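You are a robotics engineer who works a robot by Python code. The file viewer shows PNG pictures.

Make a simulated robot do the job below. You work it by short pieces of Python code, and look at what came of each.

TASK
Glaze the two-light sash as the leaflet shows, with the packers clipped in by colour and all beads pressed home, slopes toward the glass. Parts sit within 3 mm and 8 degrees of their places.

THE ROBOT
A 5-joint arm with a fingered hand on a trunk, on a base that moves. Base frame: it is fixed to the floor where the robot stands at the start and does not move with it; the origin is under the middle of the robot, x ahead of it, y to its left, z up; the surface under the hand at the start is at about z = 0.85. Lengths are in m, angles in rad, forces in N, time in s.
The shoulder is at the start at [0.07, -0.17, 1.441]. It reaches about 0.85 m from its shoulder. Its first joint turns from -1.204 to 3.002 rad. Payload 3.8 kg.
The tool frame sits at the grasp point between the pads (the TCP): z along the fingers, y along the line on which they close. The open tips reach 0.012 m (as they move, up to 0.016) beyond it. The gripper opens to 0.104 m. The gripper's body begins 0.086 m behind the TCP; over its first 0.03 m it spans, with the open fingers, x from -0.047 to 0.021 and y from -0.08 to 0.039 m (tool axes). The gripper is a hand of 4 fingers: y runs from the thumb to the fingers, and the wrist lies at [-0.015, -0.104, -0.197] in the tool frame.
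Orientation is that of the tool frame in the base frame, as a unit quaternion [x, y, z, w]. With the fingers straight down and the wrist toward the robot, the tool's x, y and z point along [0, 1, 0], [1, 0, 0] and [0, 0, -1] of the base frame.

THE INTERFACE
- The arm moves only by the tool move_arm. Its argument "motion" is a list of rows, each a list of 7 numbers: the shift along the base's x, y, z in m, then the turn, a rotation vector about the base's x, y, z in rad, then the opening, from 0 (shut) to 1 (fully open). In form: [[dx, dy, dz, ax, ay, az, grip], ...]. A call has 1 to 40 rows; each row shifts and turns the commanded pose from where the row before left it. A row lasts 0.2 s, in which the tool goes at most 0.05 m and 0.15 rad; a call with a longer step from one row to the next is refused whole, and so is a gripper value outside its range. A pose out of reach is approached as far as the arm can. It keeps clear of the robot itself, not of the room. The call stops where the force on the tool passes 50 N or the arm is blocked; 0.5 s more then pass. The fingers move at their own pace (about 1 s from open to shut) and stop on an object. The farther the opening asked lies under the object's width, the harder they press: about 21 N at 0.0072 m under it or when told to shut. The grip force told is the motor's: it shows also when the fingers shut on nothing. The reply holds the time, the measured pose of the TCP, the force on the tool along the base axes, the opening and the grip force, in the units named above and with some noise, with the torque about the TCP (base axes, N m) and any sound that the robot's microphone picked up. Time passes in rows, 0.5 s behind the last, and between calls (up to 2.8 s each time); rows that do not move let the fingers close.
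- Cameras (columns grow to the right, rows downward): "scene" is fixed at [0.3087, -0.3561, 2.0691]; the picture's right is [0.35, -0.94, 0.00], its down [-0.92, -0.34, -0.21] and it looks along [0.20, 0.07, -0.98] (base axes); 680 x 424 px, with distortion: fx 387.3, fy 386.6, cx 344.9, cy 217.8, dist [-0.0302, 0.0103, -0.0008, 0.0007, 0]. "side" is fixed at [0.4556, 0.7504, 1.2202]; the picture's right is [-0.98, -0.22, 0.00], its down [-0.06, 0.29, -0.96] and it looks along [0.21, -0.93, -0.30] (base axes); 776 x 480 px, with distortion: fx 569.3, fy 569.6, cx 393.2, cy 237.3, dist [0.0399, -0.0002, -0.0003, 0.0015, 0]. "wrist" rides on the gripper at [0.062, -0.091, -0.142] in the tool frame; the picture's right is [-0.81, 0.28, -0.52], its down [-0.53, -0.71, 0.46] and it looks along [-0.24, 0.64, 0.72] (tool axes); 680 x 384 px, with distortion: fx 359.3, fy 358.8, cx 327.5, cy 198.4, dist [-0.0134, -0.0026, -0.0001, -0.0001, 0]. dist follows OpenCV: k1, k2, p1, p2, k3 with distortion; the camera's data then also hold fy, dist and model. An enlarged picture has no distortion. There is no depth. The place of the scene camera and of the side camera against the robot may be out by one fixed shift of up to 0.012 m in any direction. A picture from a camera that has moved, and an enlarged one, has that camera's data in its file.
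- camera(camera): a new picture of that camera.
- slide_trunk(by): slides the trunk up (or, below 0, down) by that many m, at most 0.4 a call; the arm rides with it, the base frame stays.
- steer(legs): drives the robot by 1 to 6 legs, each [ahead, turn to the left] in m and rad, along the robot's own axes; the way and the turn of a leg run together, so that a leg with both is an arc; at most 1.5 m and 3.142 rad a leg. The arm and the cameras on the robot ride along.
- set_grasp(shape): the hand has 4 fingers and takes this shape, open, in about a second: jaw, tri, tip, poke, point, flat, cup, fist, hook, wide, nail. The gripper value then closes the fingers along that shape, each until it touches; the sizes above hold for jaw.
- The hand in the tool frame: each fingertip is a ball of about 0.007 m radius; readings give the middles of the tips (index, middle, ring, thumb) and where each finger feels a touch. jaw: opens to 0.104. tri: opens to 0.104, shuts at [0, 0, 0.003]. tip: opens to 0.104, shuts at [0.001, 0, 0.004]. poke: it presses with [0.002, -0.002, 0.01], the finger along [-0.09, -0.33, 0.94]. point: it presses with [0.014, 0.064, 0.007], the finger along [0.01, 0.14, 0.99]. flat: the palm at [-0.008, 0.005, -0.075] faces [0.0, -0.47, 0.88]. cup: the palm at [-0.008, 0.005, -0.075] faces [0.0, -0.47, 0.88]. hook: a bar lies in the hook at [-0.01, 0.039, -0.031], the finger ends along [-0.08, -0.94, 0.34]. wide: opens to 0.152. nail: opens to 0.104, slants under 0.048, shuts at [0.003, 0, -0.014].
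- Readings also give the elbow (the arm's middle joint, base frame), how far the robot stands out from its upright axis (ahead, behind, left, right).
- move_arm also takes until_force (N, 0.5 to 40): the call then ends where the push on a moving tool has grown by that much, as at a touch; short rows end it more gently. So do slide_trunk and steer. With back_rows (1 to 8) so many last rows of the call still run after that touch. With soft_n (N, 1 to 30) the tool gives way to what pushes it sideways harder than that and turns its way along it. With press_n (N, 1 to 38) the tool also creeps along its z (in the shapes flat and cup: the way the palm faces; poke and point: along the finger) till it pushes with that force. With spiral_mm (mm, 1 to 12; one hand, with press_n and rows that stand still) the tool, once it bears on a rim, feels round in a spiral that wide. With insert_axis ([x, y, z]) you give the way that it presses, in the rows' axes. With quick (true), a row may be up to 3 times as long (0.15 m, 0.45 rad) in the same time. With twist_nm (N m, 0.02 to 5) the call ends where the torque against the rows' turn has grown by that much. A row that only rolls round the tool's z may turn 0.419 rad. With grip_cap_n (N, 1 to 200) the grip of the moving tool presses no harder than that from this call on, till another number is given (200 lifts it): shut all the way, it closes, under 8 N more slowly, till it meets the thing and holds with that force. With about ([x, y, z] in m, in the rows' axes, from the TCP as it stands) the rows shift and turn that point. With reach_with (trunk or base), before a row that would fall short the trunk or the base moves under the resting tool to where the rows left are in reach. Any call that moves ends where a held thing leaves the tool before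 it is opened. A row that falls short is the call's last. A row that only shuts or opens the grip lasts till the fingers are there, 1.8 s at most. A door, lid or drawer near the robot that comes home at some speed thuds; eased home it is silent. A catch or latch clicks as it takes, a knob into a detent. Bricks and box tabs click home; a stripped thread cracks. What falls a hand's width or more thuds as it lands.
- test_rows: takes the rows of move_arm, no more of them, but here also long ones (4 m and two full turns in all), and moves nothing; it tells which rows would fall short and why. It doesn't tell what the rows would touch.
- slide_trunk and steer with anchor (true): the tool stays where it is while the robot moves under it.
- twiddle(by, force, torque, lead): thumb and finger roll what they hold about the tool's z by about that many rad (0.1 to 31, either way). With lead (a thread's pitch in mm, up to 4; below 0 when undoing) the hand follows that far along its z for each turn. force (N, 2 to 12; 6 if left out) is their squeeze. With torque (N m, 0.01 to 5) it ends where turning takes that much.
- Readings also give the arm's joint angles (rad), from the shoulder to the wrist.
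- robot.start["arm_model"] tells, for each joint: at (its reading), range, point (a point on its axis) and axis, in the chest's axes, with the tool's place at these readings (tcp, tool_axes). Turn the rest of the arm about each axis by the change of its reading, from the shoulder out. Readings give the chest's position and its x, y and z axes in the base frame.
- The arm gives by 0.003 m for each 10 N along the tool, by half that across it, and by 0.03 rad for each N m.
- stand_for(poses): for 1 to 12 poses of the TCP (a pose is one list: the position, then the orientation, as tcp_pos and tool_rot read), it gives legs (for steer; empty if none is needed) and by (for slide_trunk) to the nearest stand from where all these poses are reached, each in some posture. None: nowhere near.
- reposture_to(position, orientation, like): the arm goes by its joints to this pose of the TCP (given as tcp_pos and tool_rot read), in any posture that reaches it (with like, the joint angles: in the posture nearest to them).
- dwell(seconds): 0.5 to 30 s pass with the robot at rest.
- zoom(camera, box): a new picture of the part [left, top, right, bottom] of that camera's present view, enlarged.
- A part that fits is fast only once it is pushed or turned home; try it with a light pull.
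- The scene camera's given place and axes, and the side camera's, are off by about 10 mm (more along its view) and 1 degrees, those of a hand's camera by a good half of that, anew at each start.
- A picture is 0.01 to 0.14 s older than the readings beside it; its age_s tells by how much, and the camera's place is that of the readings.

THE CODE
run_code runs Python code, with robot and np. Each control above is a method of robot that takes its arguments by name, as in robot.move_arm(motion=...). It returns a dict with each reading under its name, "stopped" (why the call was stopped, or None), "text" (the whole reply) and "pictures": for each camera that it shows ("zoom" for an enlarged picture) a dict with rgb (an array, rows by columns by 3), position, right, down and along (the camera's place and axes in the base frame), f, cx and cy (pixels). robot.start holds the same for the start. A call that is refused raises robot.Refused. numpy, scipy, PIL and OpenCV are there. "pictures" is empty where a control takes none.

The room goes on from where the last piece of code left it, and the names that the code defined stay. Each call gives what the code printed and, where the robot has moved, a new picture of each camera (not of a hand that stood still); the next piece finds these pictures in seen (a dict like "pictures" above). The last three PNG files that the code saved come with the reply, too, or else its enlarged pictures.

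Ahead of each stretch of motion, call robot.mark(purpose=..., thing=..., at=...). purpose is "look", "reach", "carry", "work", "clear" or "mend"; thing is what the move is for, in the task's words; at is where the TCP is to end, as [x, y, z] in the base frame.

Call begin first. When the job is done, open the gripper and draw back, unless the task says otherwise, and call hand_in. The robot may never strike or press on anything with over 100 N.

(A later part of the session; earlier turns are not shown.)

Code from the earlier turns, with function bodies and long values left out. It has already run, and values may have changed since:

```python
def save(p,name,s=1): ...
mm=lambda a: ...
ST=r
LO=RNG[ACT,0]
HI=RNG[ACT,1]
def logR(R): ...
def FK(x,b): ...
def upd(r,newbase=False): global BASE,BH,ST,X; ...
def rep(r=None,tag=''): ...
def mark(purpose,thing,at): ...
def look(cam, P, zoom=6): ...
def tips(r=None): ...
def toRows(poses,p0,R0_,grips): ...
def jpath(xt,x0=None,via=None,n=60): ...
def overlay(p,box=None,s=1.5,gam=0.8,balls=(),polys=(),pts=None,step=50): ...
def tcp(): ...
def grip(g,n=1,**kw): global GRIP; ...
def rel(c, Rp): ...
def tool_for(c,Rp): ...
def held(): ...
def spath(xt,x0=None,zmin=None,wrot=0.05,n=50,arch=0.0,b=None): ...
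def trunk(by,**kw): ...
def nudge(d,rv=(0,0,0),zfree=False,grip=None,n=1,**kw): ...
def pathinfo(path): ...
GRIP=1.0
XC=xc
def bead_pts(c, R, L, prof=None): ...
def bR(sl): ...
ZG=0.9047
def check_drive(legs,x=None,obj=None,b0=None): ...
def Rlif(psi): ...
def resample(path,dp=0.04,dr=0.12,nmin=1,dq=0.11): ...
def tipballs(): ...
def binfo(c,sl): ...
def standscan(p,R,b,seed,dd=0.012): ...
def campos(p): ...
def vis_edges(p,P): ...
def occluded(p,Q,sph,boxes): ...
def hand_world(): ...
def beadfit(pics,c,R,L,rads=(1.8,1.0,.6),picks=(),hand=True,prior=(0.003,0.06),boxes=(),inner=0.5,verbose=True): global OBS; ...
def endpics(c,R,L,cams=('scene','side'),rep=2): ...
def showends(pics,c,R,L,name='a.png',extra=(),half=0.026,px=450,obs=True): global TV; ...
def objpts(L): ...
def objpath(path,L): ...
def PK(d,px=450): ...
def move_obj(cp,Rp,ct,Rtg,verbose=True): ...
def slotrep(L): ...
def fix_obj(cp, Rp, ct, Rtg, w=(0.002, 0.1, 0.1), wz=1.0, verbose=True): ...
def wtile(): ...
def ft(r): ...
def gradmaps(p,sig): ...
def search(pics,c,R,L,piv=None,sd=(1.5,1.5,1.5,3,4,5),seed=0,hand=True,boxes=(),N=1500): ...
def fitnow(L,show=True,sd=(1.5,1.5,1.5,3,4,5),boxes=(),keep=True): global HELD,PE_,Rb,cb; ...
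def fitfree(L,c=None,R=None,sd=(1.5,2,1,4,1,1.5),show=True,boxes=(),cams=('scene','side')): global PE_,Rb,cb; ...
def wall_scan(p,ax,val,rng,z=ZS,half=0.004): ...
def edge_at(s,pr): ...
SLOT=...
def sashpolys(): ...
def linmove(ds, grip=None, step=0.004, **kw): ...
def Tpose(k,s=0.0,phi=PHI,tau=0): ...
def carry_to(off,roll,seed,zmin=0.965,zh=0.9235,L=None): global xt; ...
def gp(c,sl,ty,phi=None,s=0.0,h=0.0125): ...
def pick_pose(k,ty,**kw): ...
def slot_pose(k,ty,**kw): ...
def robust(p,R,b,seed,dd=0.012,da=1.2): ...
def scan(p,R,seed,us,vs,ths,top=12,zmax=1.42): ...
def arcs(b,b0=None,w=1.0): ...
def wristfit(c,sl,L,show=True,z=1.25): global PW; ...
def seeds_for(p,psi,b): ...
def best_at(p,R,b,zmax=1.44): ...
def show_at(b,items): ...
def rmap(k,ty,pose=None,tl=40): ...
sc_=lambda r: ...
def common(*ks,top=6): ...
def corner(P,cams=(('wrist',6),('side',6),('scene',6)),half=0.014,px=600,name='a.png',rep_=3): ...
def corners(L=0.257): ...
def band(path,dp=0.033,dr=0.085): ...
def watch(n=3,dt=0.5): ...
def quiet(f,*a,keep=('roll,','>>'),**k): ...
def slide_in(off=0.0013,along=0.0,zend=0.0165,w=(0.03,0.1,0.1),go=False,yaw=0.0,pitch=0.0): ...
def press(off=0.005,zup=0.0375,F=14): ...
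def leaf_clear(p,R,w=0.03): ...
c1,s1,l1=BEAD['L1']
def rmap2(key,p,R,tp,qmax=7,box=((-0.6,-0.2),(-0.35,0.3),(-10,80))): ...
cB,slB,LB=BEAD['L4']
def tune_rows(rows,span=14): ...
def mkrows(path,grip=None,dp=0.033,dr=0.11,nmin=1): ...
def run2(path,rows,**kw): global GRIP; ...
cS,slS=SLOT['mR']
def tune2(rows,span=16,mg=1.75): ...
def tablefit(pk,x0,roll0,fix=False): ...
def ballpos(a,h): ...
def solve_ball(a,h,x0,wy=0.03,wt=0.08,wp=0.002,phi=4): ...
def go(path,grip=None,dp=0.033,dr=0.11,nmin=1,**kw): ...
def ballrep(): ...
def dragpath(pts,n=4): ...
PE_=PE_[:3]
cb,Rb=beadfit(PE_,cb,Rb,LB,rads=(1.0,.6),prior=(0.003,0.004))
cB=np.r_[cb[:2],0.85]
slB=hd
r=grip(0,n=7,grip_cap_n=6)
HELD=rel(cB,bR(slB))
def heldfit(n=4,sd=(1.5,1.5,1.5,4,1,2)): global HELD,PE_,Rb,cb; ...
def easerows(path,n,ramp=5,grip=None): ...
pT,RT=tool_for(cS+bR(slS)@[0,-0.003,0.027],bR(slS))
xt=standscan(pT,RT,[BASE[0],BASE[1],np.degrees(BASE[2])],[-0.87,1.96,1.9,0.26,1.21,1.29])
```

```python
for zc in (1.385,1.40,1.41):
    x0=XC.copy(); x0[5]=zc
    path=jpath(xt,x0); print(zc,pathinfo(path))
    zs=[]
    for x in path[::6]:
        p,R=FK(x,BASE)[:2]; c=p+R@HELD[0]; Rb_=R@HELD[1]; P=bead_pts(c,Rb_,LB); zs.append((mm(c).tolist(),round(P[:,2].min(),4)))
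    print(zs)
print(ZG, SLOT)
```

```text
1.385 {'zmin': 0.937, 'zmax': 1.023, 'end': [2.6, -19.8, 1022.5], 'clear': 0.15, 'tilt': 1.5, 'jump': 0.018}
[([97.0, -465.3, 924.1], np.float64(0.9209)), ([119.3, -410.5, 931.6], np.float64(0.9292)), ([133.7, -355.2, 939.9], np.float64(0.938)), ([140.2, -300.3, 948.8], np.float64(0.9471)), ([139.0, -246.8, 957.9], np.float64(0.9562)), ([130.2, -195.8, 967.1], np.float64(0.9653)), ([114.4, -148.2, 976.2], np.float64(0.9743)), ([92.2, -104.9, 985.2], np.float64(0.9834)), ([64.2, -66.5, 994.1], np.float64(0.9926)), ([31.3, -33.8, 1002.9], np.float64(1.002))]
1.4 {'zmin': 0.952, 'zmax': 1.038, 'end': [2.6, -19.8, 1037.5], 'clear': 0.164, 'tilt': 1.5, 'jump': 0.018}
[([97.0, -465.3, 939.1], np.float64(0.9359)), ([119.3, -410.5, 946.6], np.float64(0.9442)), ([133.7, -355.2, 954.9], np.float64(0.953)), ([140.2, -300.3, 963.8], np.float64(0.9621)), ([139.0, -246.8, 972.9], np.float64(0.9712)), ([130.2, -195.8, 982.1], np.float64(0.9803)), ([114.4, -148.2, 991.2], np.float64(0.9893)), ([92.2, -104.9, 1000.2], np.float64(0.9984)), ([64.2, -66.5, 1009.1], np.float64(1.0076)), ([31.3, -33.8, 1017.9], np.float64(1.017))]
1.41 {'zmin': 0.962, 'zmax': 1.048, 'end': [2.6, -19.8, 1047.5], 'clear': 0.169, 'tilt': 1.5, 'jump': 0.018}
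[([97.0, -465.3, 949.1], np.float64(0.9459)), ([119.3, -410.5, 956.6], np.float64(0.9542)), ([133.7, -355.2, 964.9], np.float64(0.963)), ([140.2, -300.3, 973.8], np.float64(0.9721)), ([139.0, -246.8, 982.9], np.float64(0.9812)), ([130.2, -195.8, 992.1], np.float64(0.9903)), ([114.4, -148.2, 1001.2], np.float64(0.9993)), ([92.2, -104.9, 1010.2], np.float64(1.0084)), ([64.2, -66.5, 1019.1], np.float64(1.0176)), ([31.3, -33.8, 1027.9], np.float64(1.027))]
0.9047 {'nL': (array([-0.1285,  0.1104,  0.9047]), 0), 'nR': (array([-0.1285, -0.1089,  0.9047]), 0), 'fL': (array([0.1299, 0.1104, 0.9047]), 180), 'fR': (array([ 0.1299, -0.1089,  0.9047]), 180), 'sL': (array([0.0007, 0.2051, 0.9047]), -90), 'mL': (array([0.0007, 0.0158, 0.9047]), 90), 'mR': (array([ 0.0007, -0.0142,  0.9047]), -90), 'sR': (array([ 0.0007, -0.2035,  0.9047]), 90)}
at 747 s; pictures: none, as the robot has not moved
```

```python
mark('carry','long bead',cS+[0,-0.006,0.04])
r=trunk(1.40-X[5]); rep()
if not r['stopped'] and r['gripper_width']>0.004:
    path=jpath(xt,XC); print(pathinfo(path),objpath(path[::3],LB))
    r=run2(path,easerows(path,34)); rep(); ft(r); print(r['text'][:400])
```

```text
t 748.4 tcp [  90.7 -467.9  951.5] fk [  89.3 -468.5  951.2] F [ 0.1  0.9 -0.9] w 0.0114 g 5.9 zc 1.3993  {'touch': [[0.0075, 0.0088, 0.004], [-0.0081, 0.0086, 0.0042], None, [0.0001, -0.0086, 0.003]]}
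{'zmin': 0.951, 'zmax': 1.037, 'end': [2.7, -19.8, 1036.6], 'clear': 0.164, 'tilt': 1.5, 'jump': 0.018} [0.935 0.034]
rows 34 max step 0.0186 0.048
 t 755.6 tcp [   2.9  -20.5 1036.8] fk [   2.8  -20.6 1036.6] F [ 0.4  0.4 -0.1] w 0.0113 g 5.9 zc 1.4001  {'touch': [[0.0087, 0.0074, 0.0041], [-0.0094, 0.0081, 0.0045], None, [-0.0001, -0.0089, 0.0022]]}
755.6 [[9.0, 13.1, 4.5], [-9.6, 13.9, 3.8], [-0.6, -15.1, 4.1]] 0.0113 5.9
time_s: 755.6
tcp_pos: [0.5904, -0.1737, 1.0368]
tool_rot: [0.209, 0.978, 0.01, -0.007]
contact_force: [0.5, 0.2, -0.1]
torque: [0.0, 0.02, 0.01]
gripper_width: 0.0113
finger_force: 5.9
shape: tri
fingertips: [[0.009, 0.0131, 0.0045], [-0.0096, 0.0139, 0.0038], [-0.0247, -0.0042, -0.0651], [-0.0006, -0.0151, 0.0041]]
touch: [[0.0087, 0.0074, 0.0041], [-0.0094, 0.0081, 0.0045], -, [-0.0001, -0.0089
at 756 s; pictures: scene, wrist, side
```

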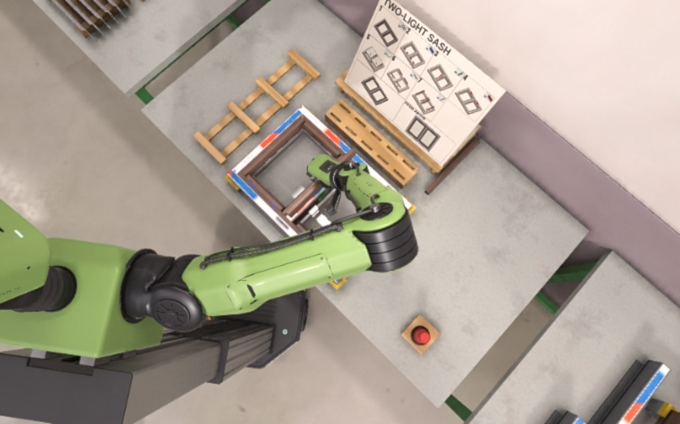

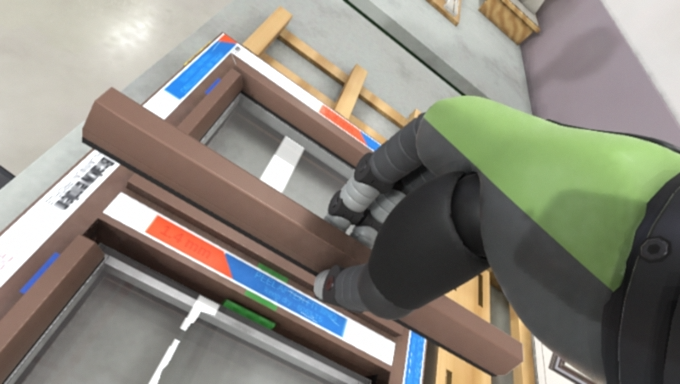

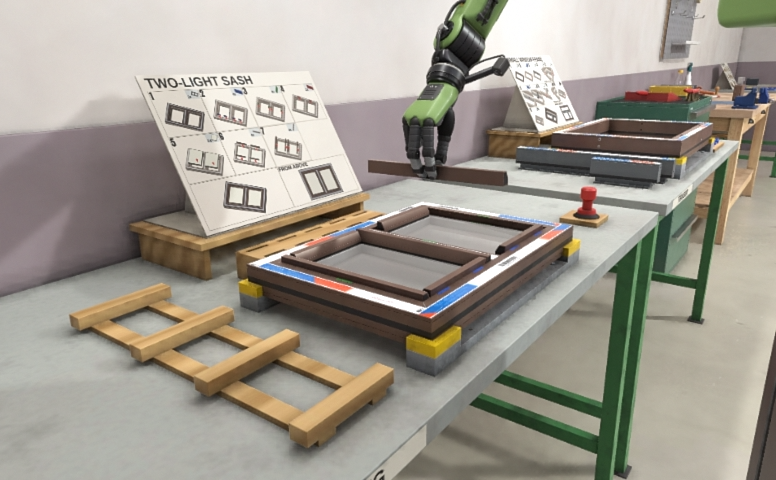

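```python
print(mm(held()[0]))
r=trunk(ZG+0.031-held()[0][2]); rep(); ft(r)
quiet(fitnow,LB,sd=(2,2,2,4,4,5))
```

```text
[   1.   -11.9 1024.4]
 t 757.1 tcp [  4.4 -20.2 948.7] fk [  2.8 -20.6 948.6] F [ 0.7 -0.3 -1.2] w 0.0113 g 6.1 zc 1.3122  {'touch': [[0.0091, 0.0083, 0.0041], [-0.009, 0.0076, 0.0045], None, [-0.0007, -0.0092, 0.0029]]}
757.1 [[9.0, 13.1, 4.5], [-9.6, 13.9, 3.8], [-0.6, -15.1, 4.1]] 0.0113 6.1
roll,pitch,yaw [-2.55 -1.3   0.42] back foot ends (along,off wall,up) [[-128.5, -4.4, 29.0], [128.6, -2.4, 34.8]] centre [ 0.  -3.4 31.9]
at 757 s; pictures: scene, wrist, side, a.png
```

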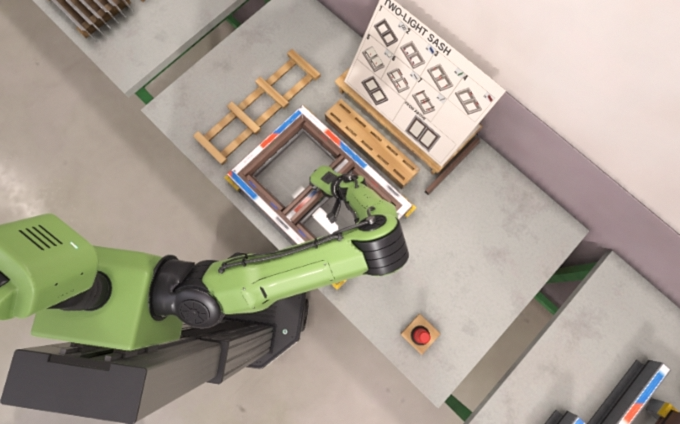

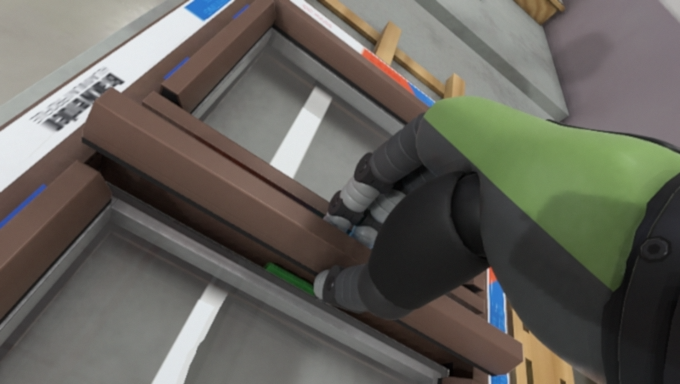

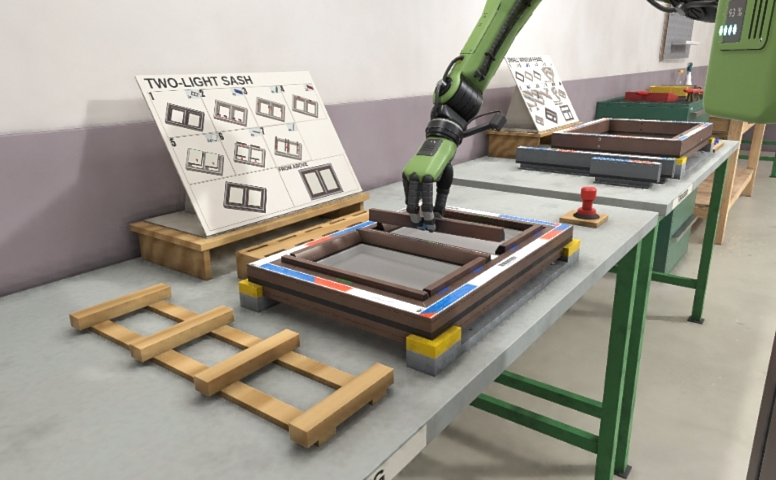

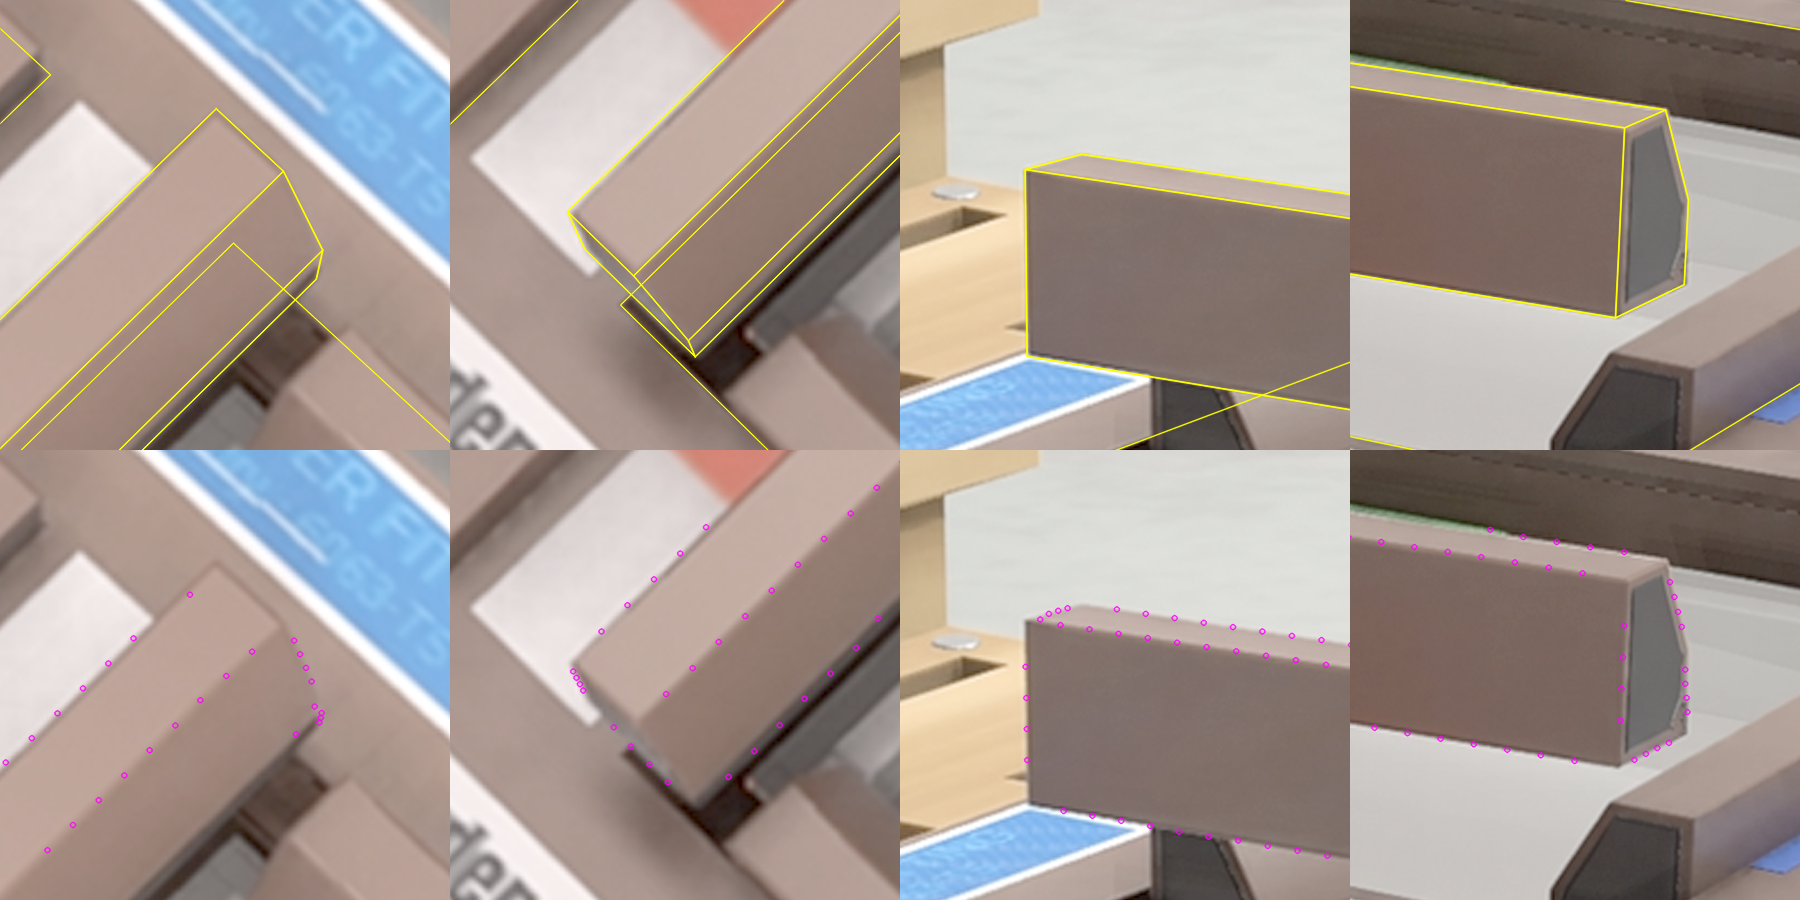

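```python
slide_in(go=False)
path=fix_obj(cb,Rb,cS+bR(slS)@[0,-0.002,0.028],bR(slS),w=(0.03,0.1,0.1),wz=0.05)
print(XC, LO, HI)
binfo(cb,slS)
```

```text
q [-0.92  2.01  1.9   0.19  1.26] err [ 0.   0.  -9.6] rot err [-0.02 -0.    0.  ] tcp move [-0.3 -4.2 -9.1] zmin 927.0
dz -9.1 trunk -6.3 start height 25.6
q [-0.91  2.02  1.91  0.19  1.27] err [ 0.   0.  -2.7] rot err [-0.03 -0.    0.  ] tcp move [-0.3 -0.9 -6.2] zmin 930.0
[-0.888   1.9863  1.8874  0.2569  1.2569  1.3114] [-1.1519 -0.4014  0.0349 -2.0071 -3.002 ] [2.9671 2.5656 2.5133 2.0071 3.002 ]
tips in bead frame [[5.2, -3.8, 7.9], [-13.4, -4.5, 8.3], [-4.2, 24.5, 7.7]] tcp [-2.9  9.6 12. ]
at 757 s; pictures: none, as the robot has not moved
```

```python
mark('carry','long bead',cS+bR(slS)@[-0.003,0.012,0.02])
slide_in(go=True)
quiet(fitnow,LB,sd=(1,1,1,3,2,2))
```

```text
q [-0.92  2.01  1.9   0.19  1.26] err [ 0.   0.  -9.6] rot err [-0.02 -0.    0.  ] tcp move [-0.3 -4.2 -9.1] zmin 927.0
dz -9.1 trunk -6.3 start height 25.6
 t 758.0 tcp [  3.  -21.6 942.6] fk [  2.7 -21.2 942.4] F [ 0.1 -0.6 -0.1] w 0.0113 g 5.7 zc 1.3068  {'touch': [[0.0091, 0.0076, 0.0049], [-0.0093, 0.0077, 0.0045], None, [0.0, -0.0088, 0.0034]]}
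   band -3.0..4.0 mm
 t 759.3 tcp [  3.5 -25.2 933.8] fk [  2.9 -24.5 933.3] F [0.5 1.1 0. ] w 0.0112 g 6.0 zc 1.3051  {'touch': [[0.0087, 0.0085, 0.0045], [-0.0093, 0.0095, 0.0036], None, [0.0, -0.009, 0.0035]]}
759.3 [[9.0, 13.1, 4.5], [-9.6, 13.9, 3.8], [-0.6, -15.1, 4.1]] 0.0112 6.0
roll,pitch,yaw [ 0.46 -0.32  0.01] back foot ends (along,off wall,up) [[-129.3, 1.0, 15.7], [127.9, 1.1, 17.1]] centre [-0.7  1.1 16.4]
at 759 s; pictures: scene, wrist, side, a.png
```

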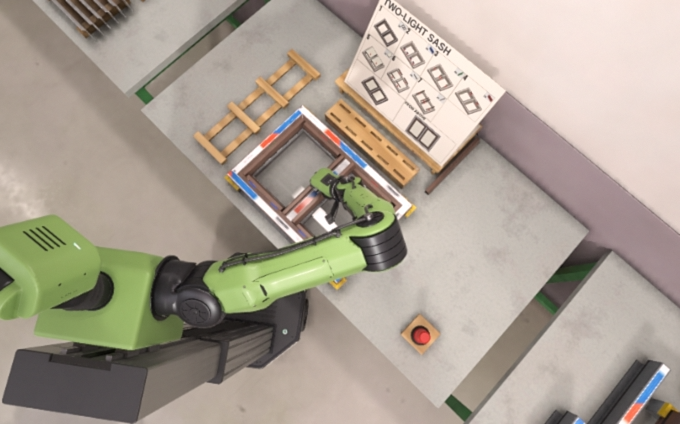

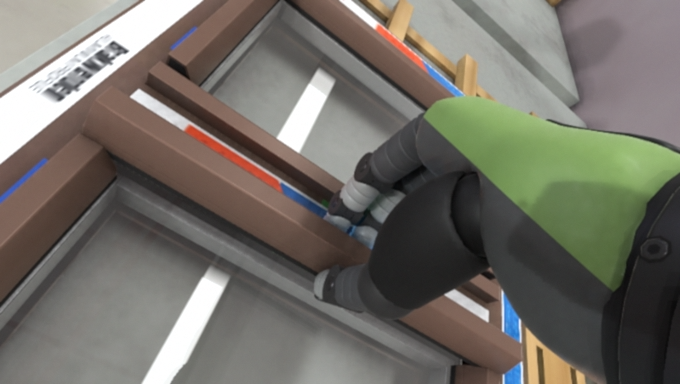

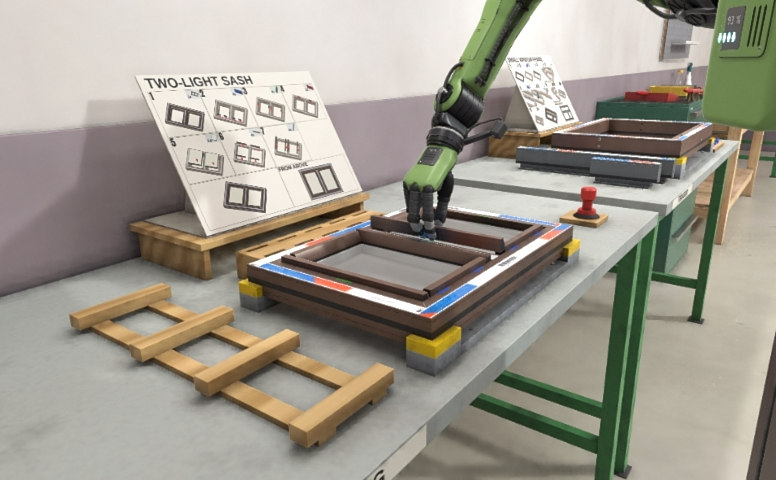

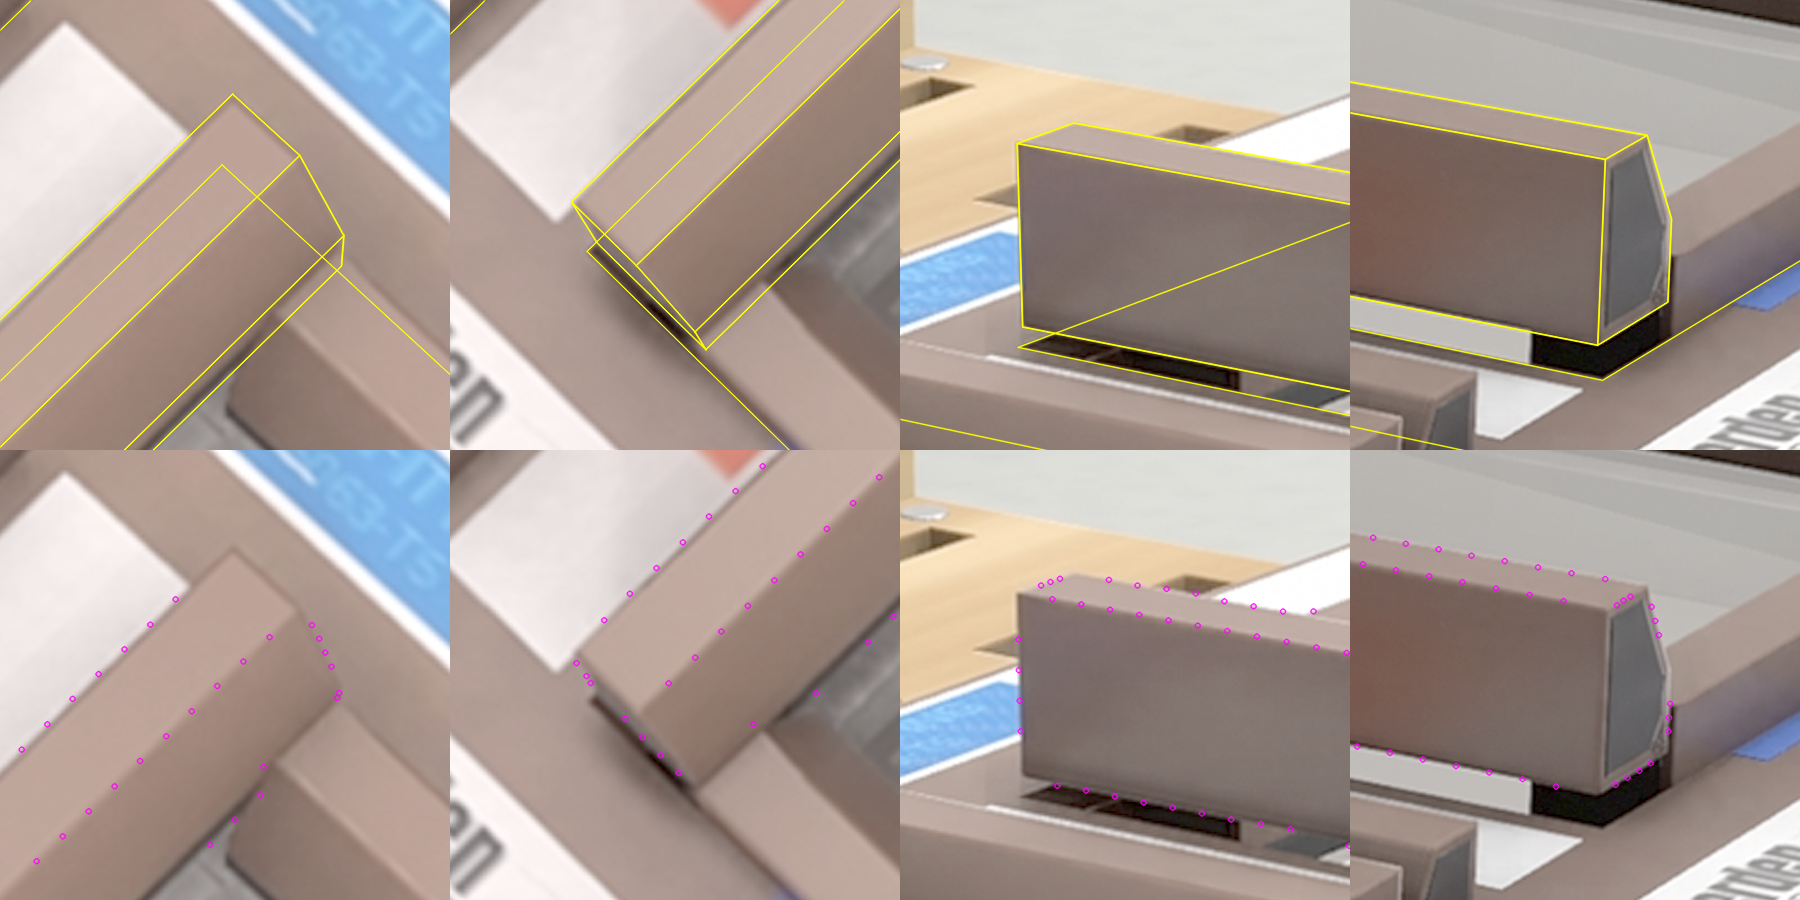

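```python
nudge(np.array([-0.0008,0,0]),zfree=True); rep()
cb,Rb=held(); slotrep(LB)
r=trunk(-0.008,until_force=2.5); rep(); ft(r)
quiet(fitnow,LB,sd=(1,1,2,3,2,1))
```

```text
t 759.7 tcp [  3.5 -25.2 933.8] fk [  2.9 -24.5 933.3] F [ 0.4  1.4 -0.9] w 0.0112 g 6.1 zc 1.3051  {'touch': [[0.0089, 0.0085, 0.0035], [-0.0094, 0.0086, 0.0041], None, [-0.0004, -0.009, 0.0032]]}
roll,pitch,yaw [ 0.46 -0.32  0.01] back foot ends (along,off wall,up) [[-129.3, 1.0, 15.7], [127.9, 1.1, 17.1]] centre [-0.7  1.1 16.4]
 t 760.7 tcp [  1.3 -23.8 930.1] fk [  2.2 -24.4 930.1] F [-0.1  0.7 -0.3] w 0.0113 g 6.1 zc 1.3022 the force on the tool changed by as much as was asked; the commanded pose is now the measured one {'touch': [[0.0082, 0.0091, 0.0047], [-0.0087, 0.0078, 0.0044], None, [0.0003, -0.0091, 0.003]]}
760.7 [[8.6, 12.8, 3.6], [-9.6, 13.9, 3.8], [-0.6, -15.1, 4.1]] 0.0113 6.1
roll,pitch,yaw [ 0.79 -0.63 -0.07] back foot ends (along,off wall,up) [[-129.0, 1.3, 11.9], [128.2, 0.9, 14.7]] centre [-0.4  1.1 13.3]
at 761 s; pictures: scene, wrist, side, a.png
```

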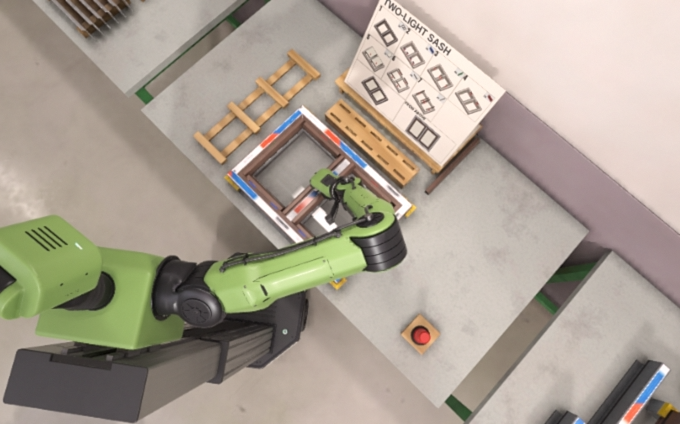

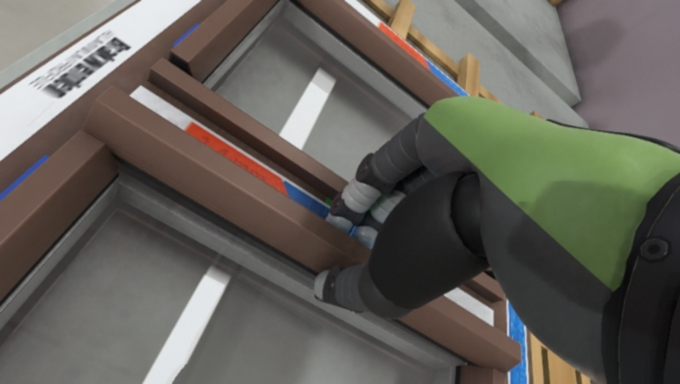

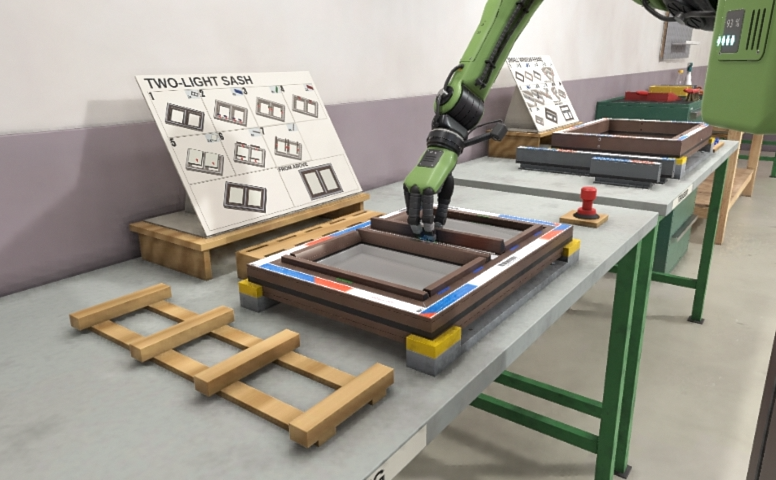

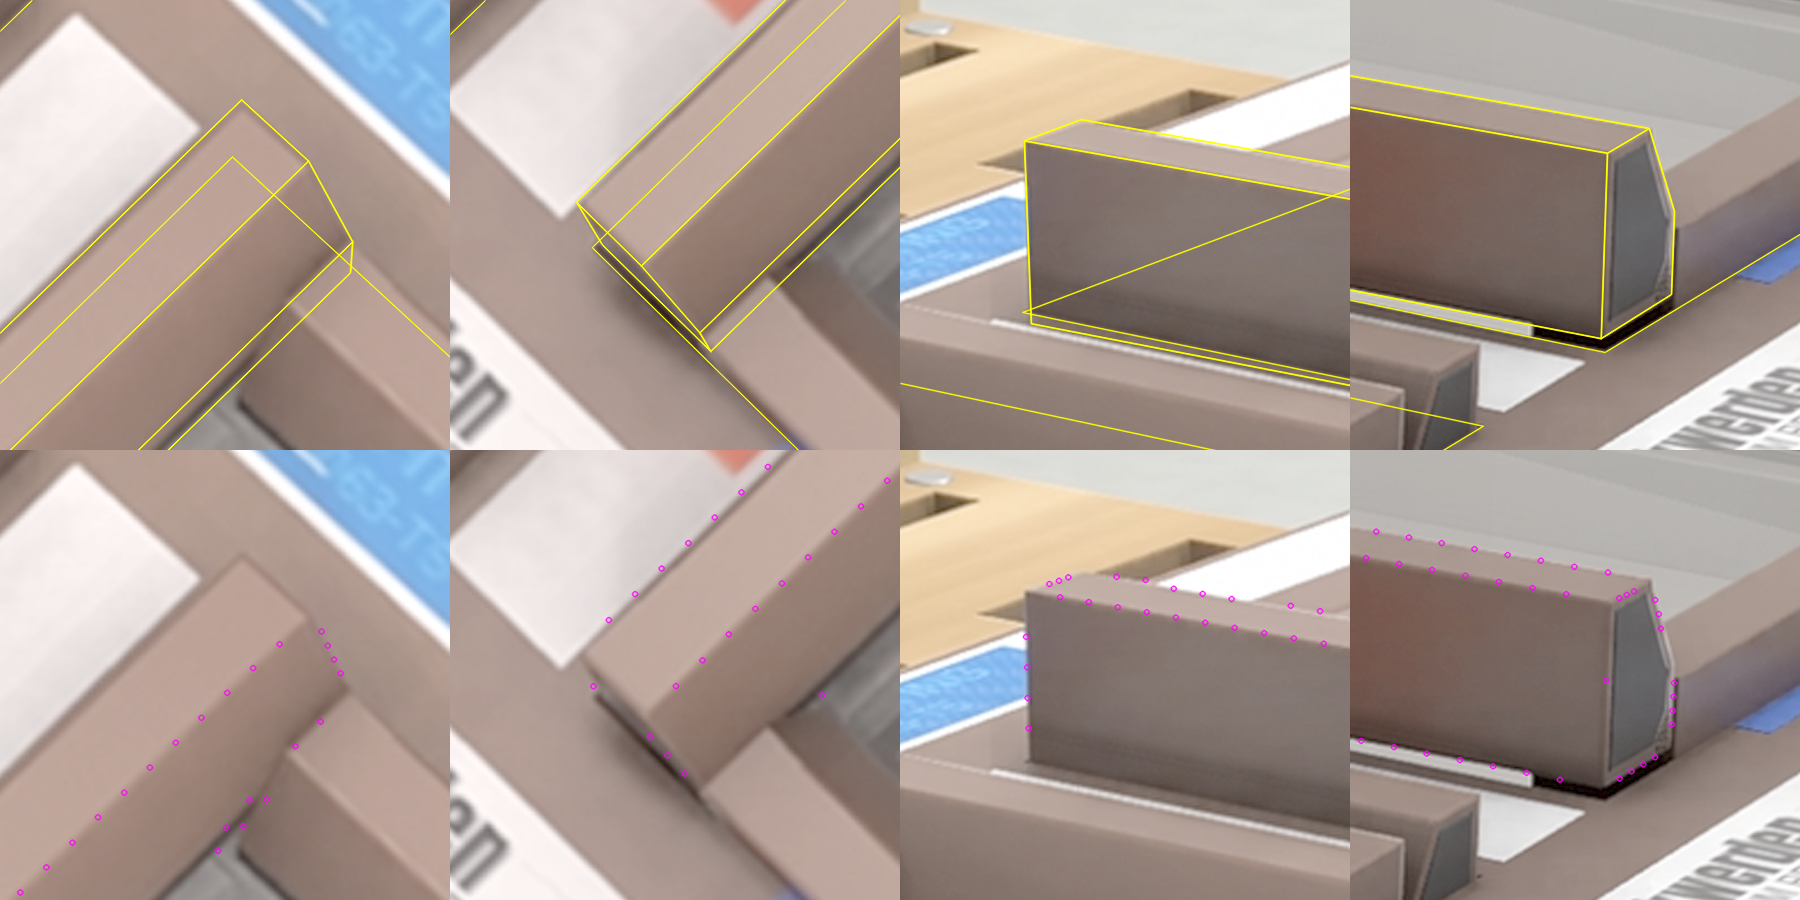

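```python
corners(); binfo(cS,slS)
```

```text
tips in bead frame [[7.8, -3.3, 21.5], [-10.4, -4.1, 21.3], [-1.0, 24.8, 21.7]] tcp [-1.   9.9 25.4]
at 761 s; pictures: a.png
```

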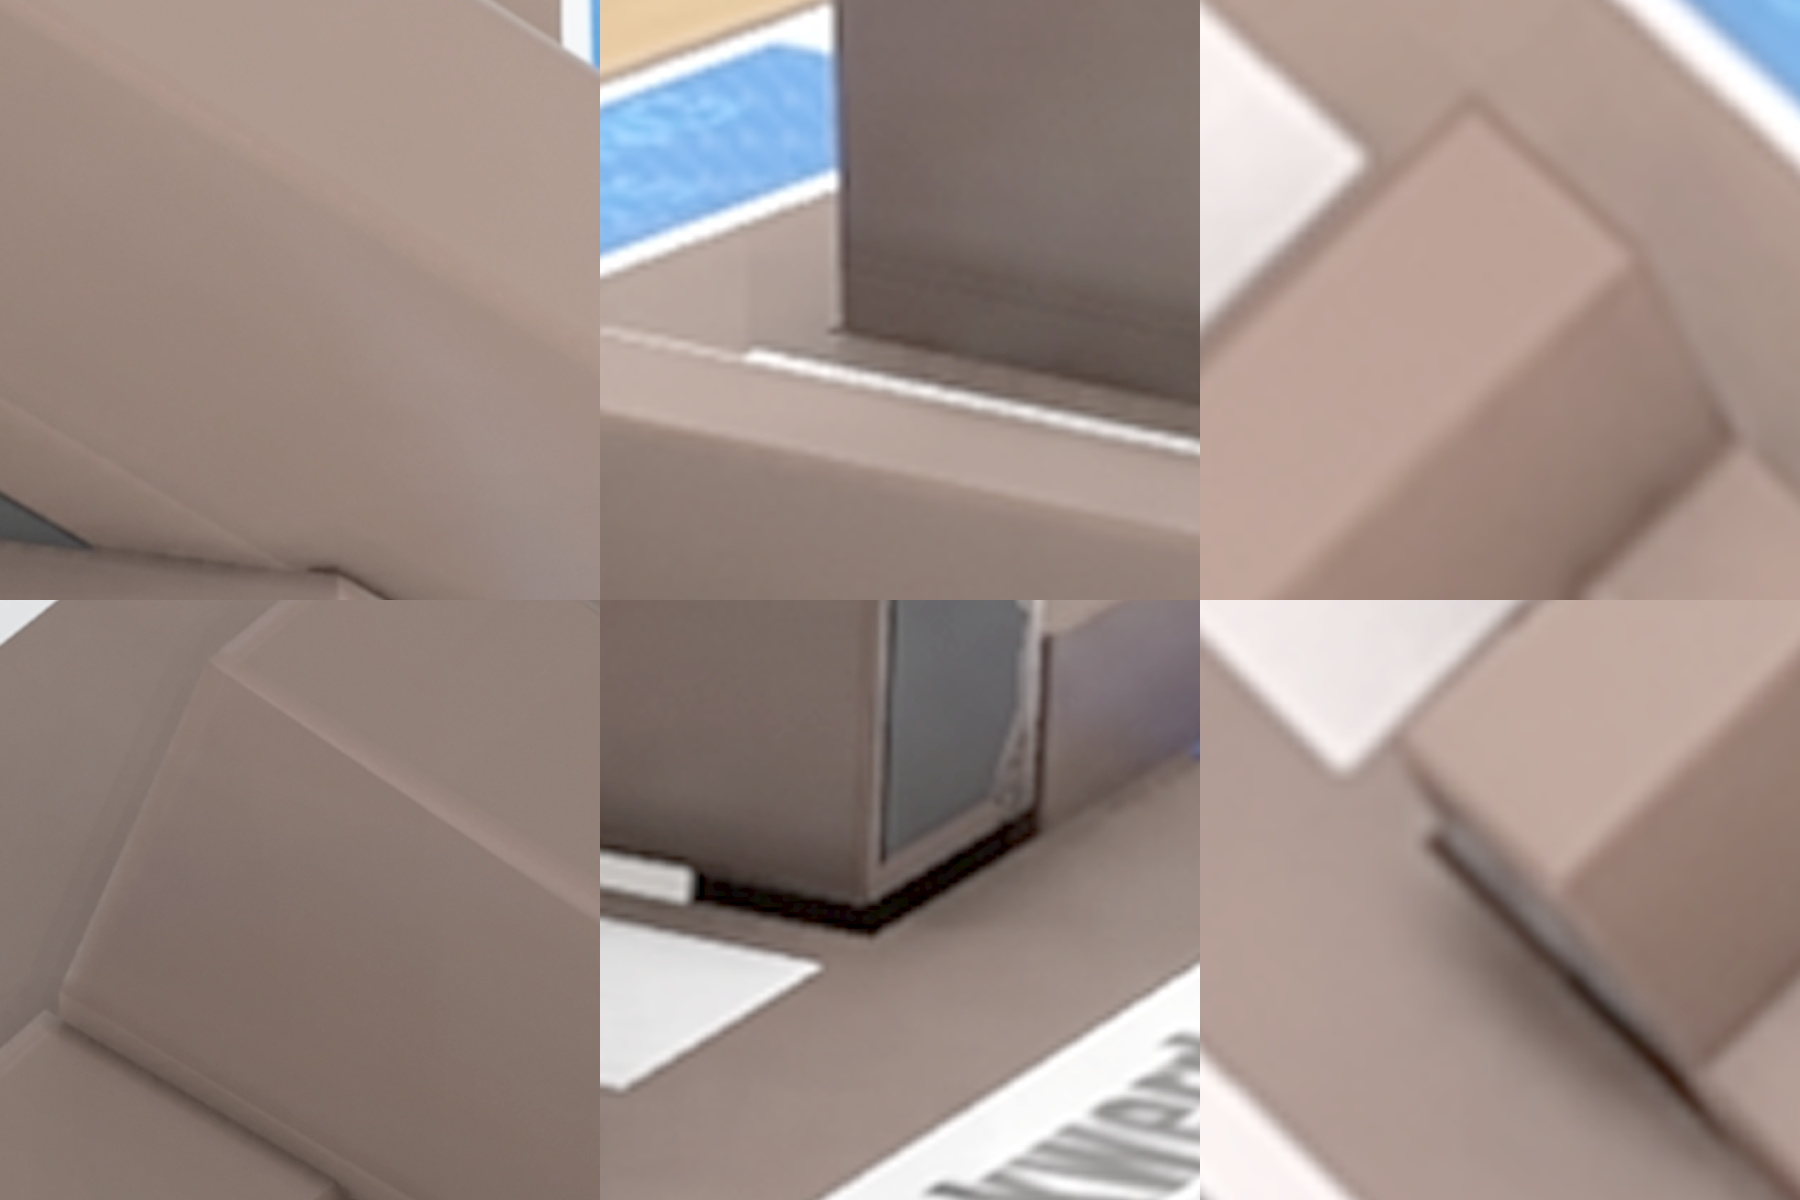

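```python
r=grip(0.23); rep(); print([l for l in r['text'].split('\n') if 'sound' in l or 'hear' in l])
quiet(fitfree,LB,c=cS+bR(slS)@[0,0.0005,0.001],sd=(.7,.7,3,3,1,.4))
```

```text
t 762.2 tcp [  1.8 -24.  930.6] fk [  2.8 -24.  930.8] F [ 0.7 -0.4  4.1] w 0.0273 g 0.1 zc 1.3021  {'touch': [[0.0118, 0.0218, 0.0123], None, None, None]}
[]
roll,pitch,yaw [ 1.96  0.11 -0.02] back foot ends (along,off wall,up) [[-128.7, 0.9, 0.2], [128.5, 0.8, -0.3]] centre [-0.1  0.8 -0. ]
at 762 s; pictures: scene, wrist, side, a.png
```

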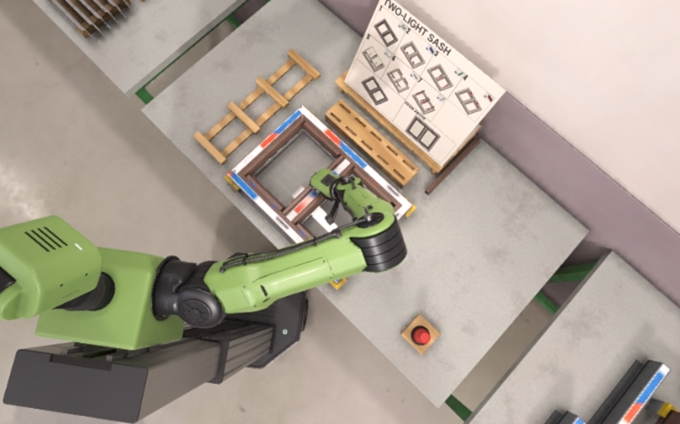

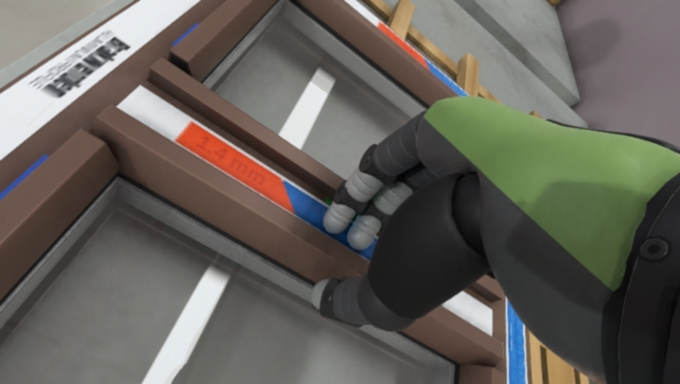

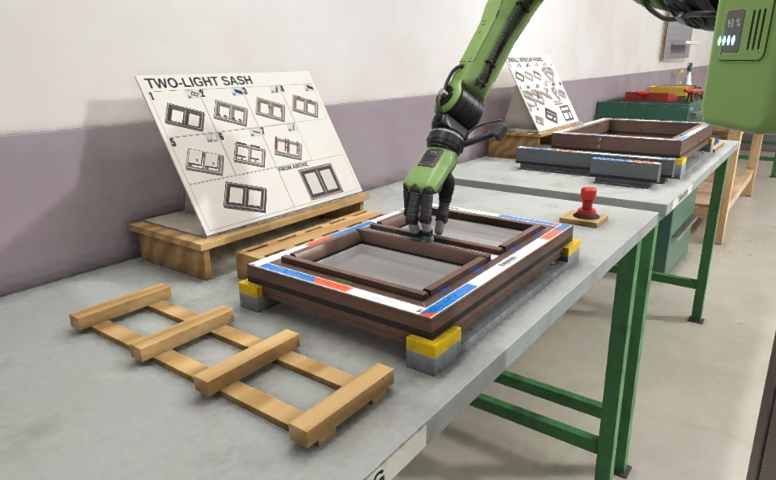

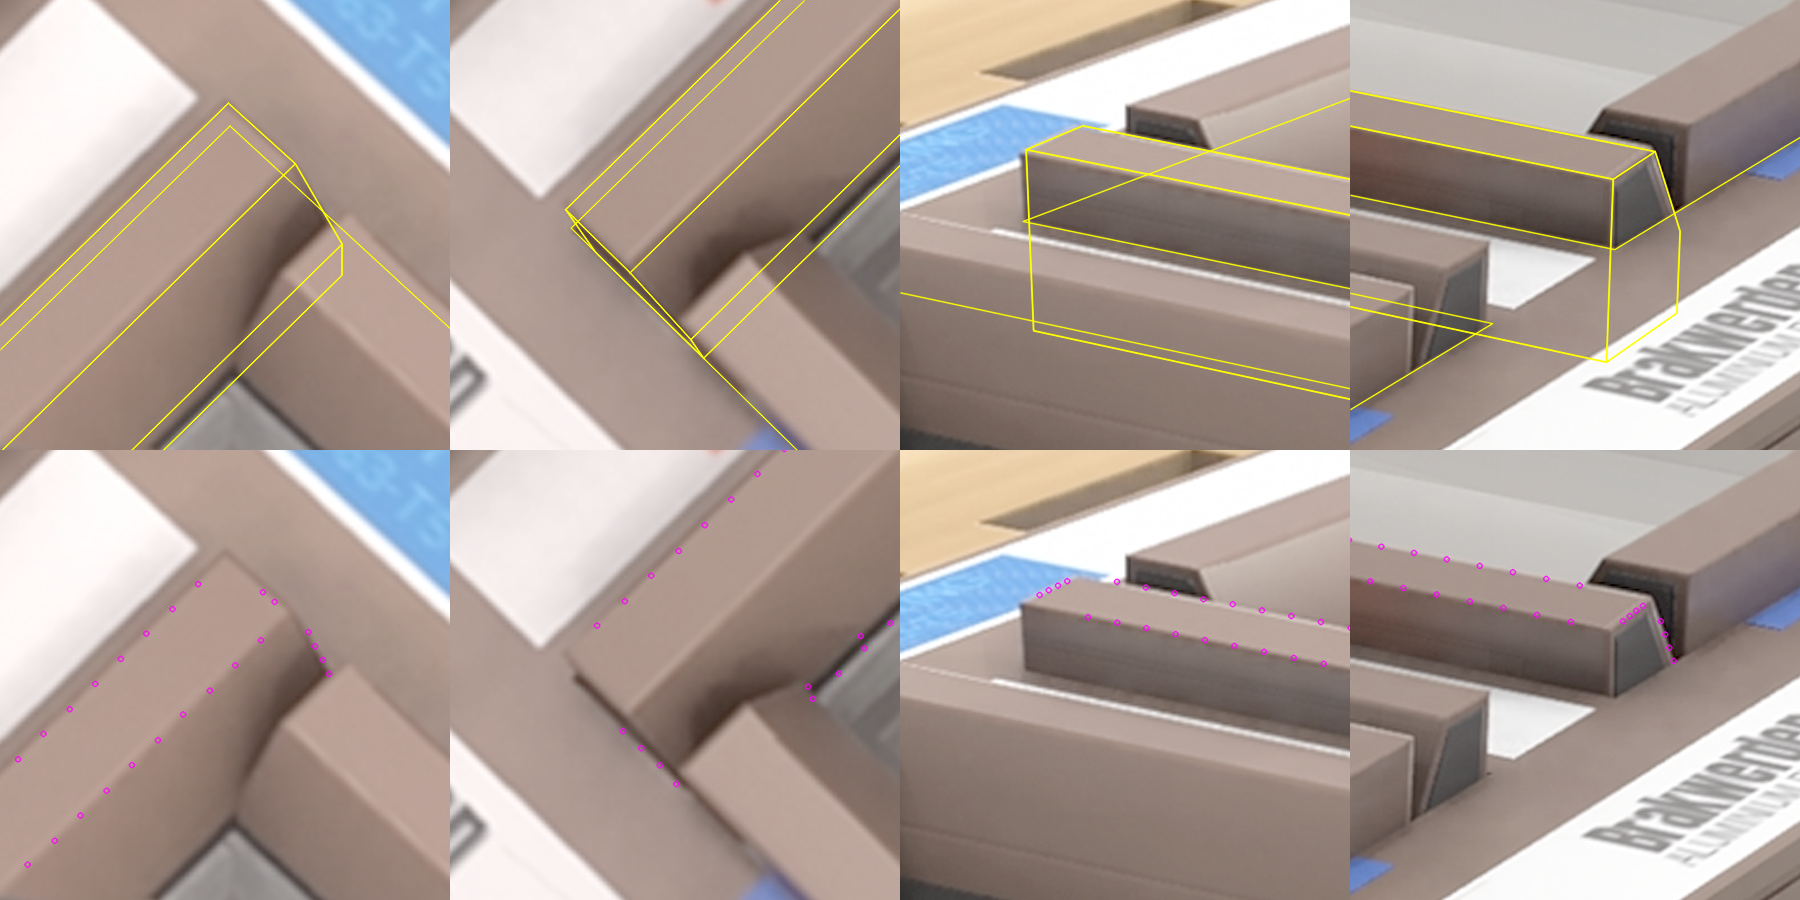

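```python
r=press(zup=0.0385); print(r['text'])
```

```text
dz 4.3
763.9 [[8.7, 6.3, 6.1], [-9.7, 8.5, 4.2], [-0.5, -12.5, 3.1]] 0.0037 0.0
tips in bead frame [[7.0, -1.0, 31.9], [-11.4, -2.9, 33.8], [-1.9, 17.9, 35.4]] tcp [-1.9  5.  38.1]
   >> heard: snap
 t 765.3 tcp [  2.3 -17.8 937.8] fk [  3.3 -18.1 938.1] F [-1.1  0.3  5.3] w 0.0 g 5.5 zc 1.3037 the force on the tool changed by as much as was asked; the commanded pose is now the measured one {'heard': 'snap'}
tips in bead frame [[7.8, 2.2, 28.5], [-10.8, 2.9, 30.3], [-0.6, 8.3, 31.3]] tcp [-2.1  3.7 33.2]
time_s: 765.3
tcp_pos: [0.5909, -0.1709, 0.9378]
tool_rot: [0.213, 0.977, -0.012, -0.001]
contact_force: [-0.9, 0.7, 5.3]
torque: [0.04, 0.06, 0.01]
gripper_width: 0.0
finger_force: 5.5
shape: tri
fingertips: [[0.0094, 0.0013, 0.0045], [-0.0092, 0.0009, 0.0028], [-0.0247, -0.006, -0.0623], [0.0009, -0.0047, 0.0019]]
joint angles: [-0.901, 2.026, 0.0, 1.911, 0.0, 0.195, 1.279]
elbow: [0.4319, -0.3609, 1.3741]
trunk travel left (down, up): [-0.756, 0.184]
robot x, y, heading: [0.1283, 0.0525, 0.231]
stands out: [0.461, 0.272, 0.309, 0.548]
chest position: [0.1238, 0.0554, 1.304]
chest axes: [[0.9736, 0.2285, 0.0003], [-0.2285, 0.9736, -0.0002], [-0.0004, 0.0001, 1.0]]
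heard: snap
stops so far: 1, the hardest at 61 N
stopped: the force on the tool changed by as much as was asked; the commanded pose is now the measured one
at 765 s; pictures: scene, wrist, side
```

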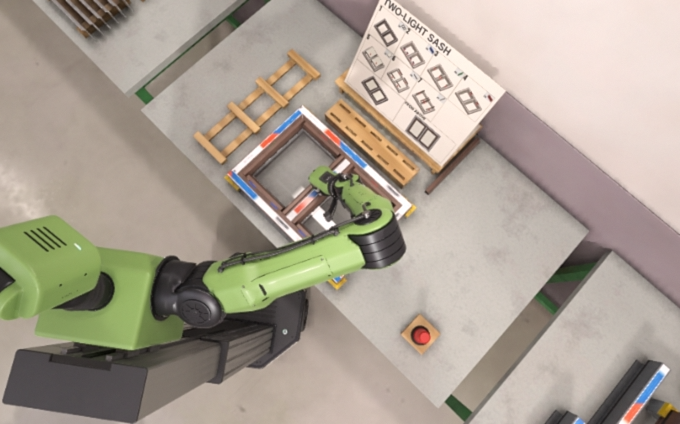

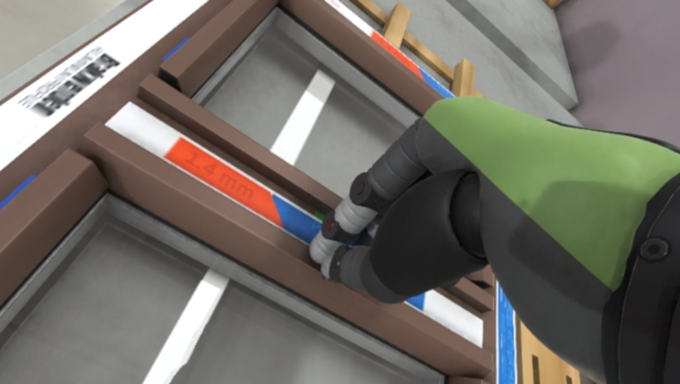

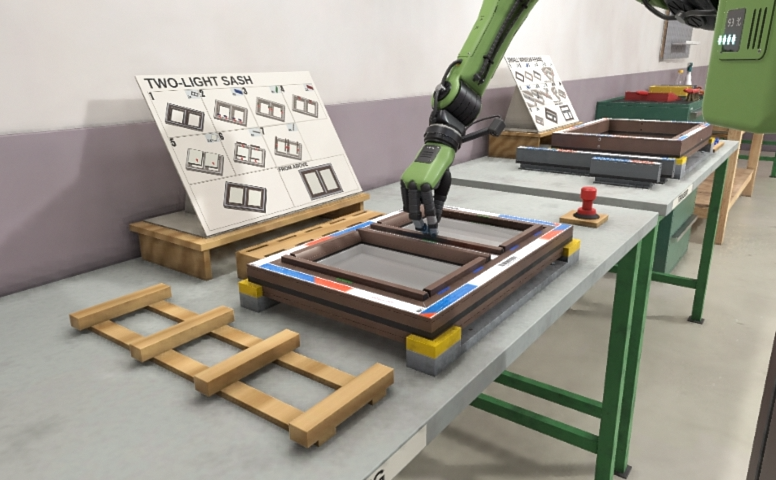

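```python
p=look('scene',c1+[0,0,0.01],5.0); P=bead_pts(c1,bR(s1),l1)
H_,W_=p['rgb'].shape[:2]
save(overlay(p,[0,0,W_,H_],s=2,polys=[P[[i,j]] for i,j,_ in vis_edges(p,P)],gam=.8,step=50),'a.png')
```

```text
(xt, x0=None, zmin=None, wrot=0.05, n=50, arch=0.0, b=None)
at 765 s; pictures: a.png
```

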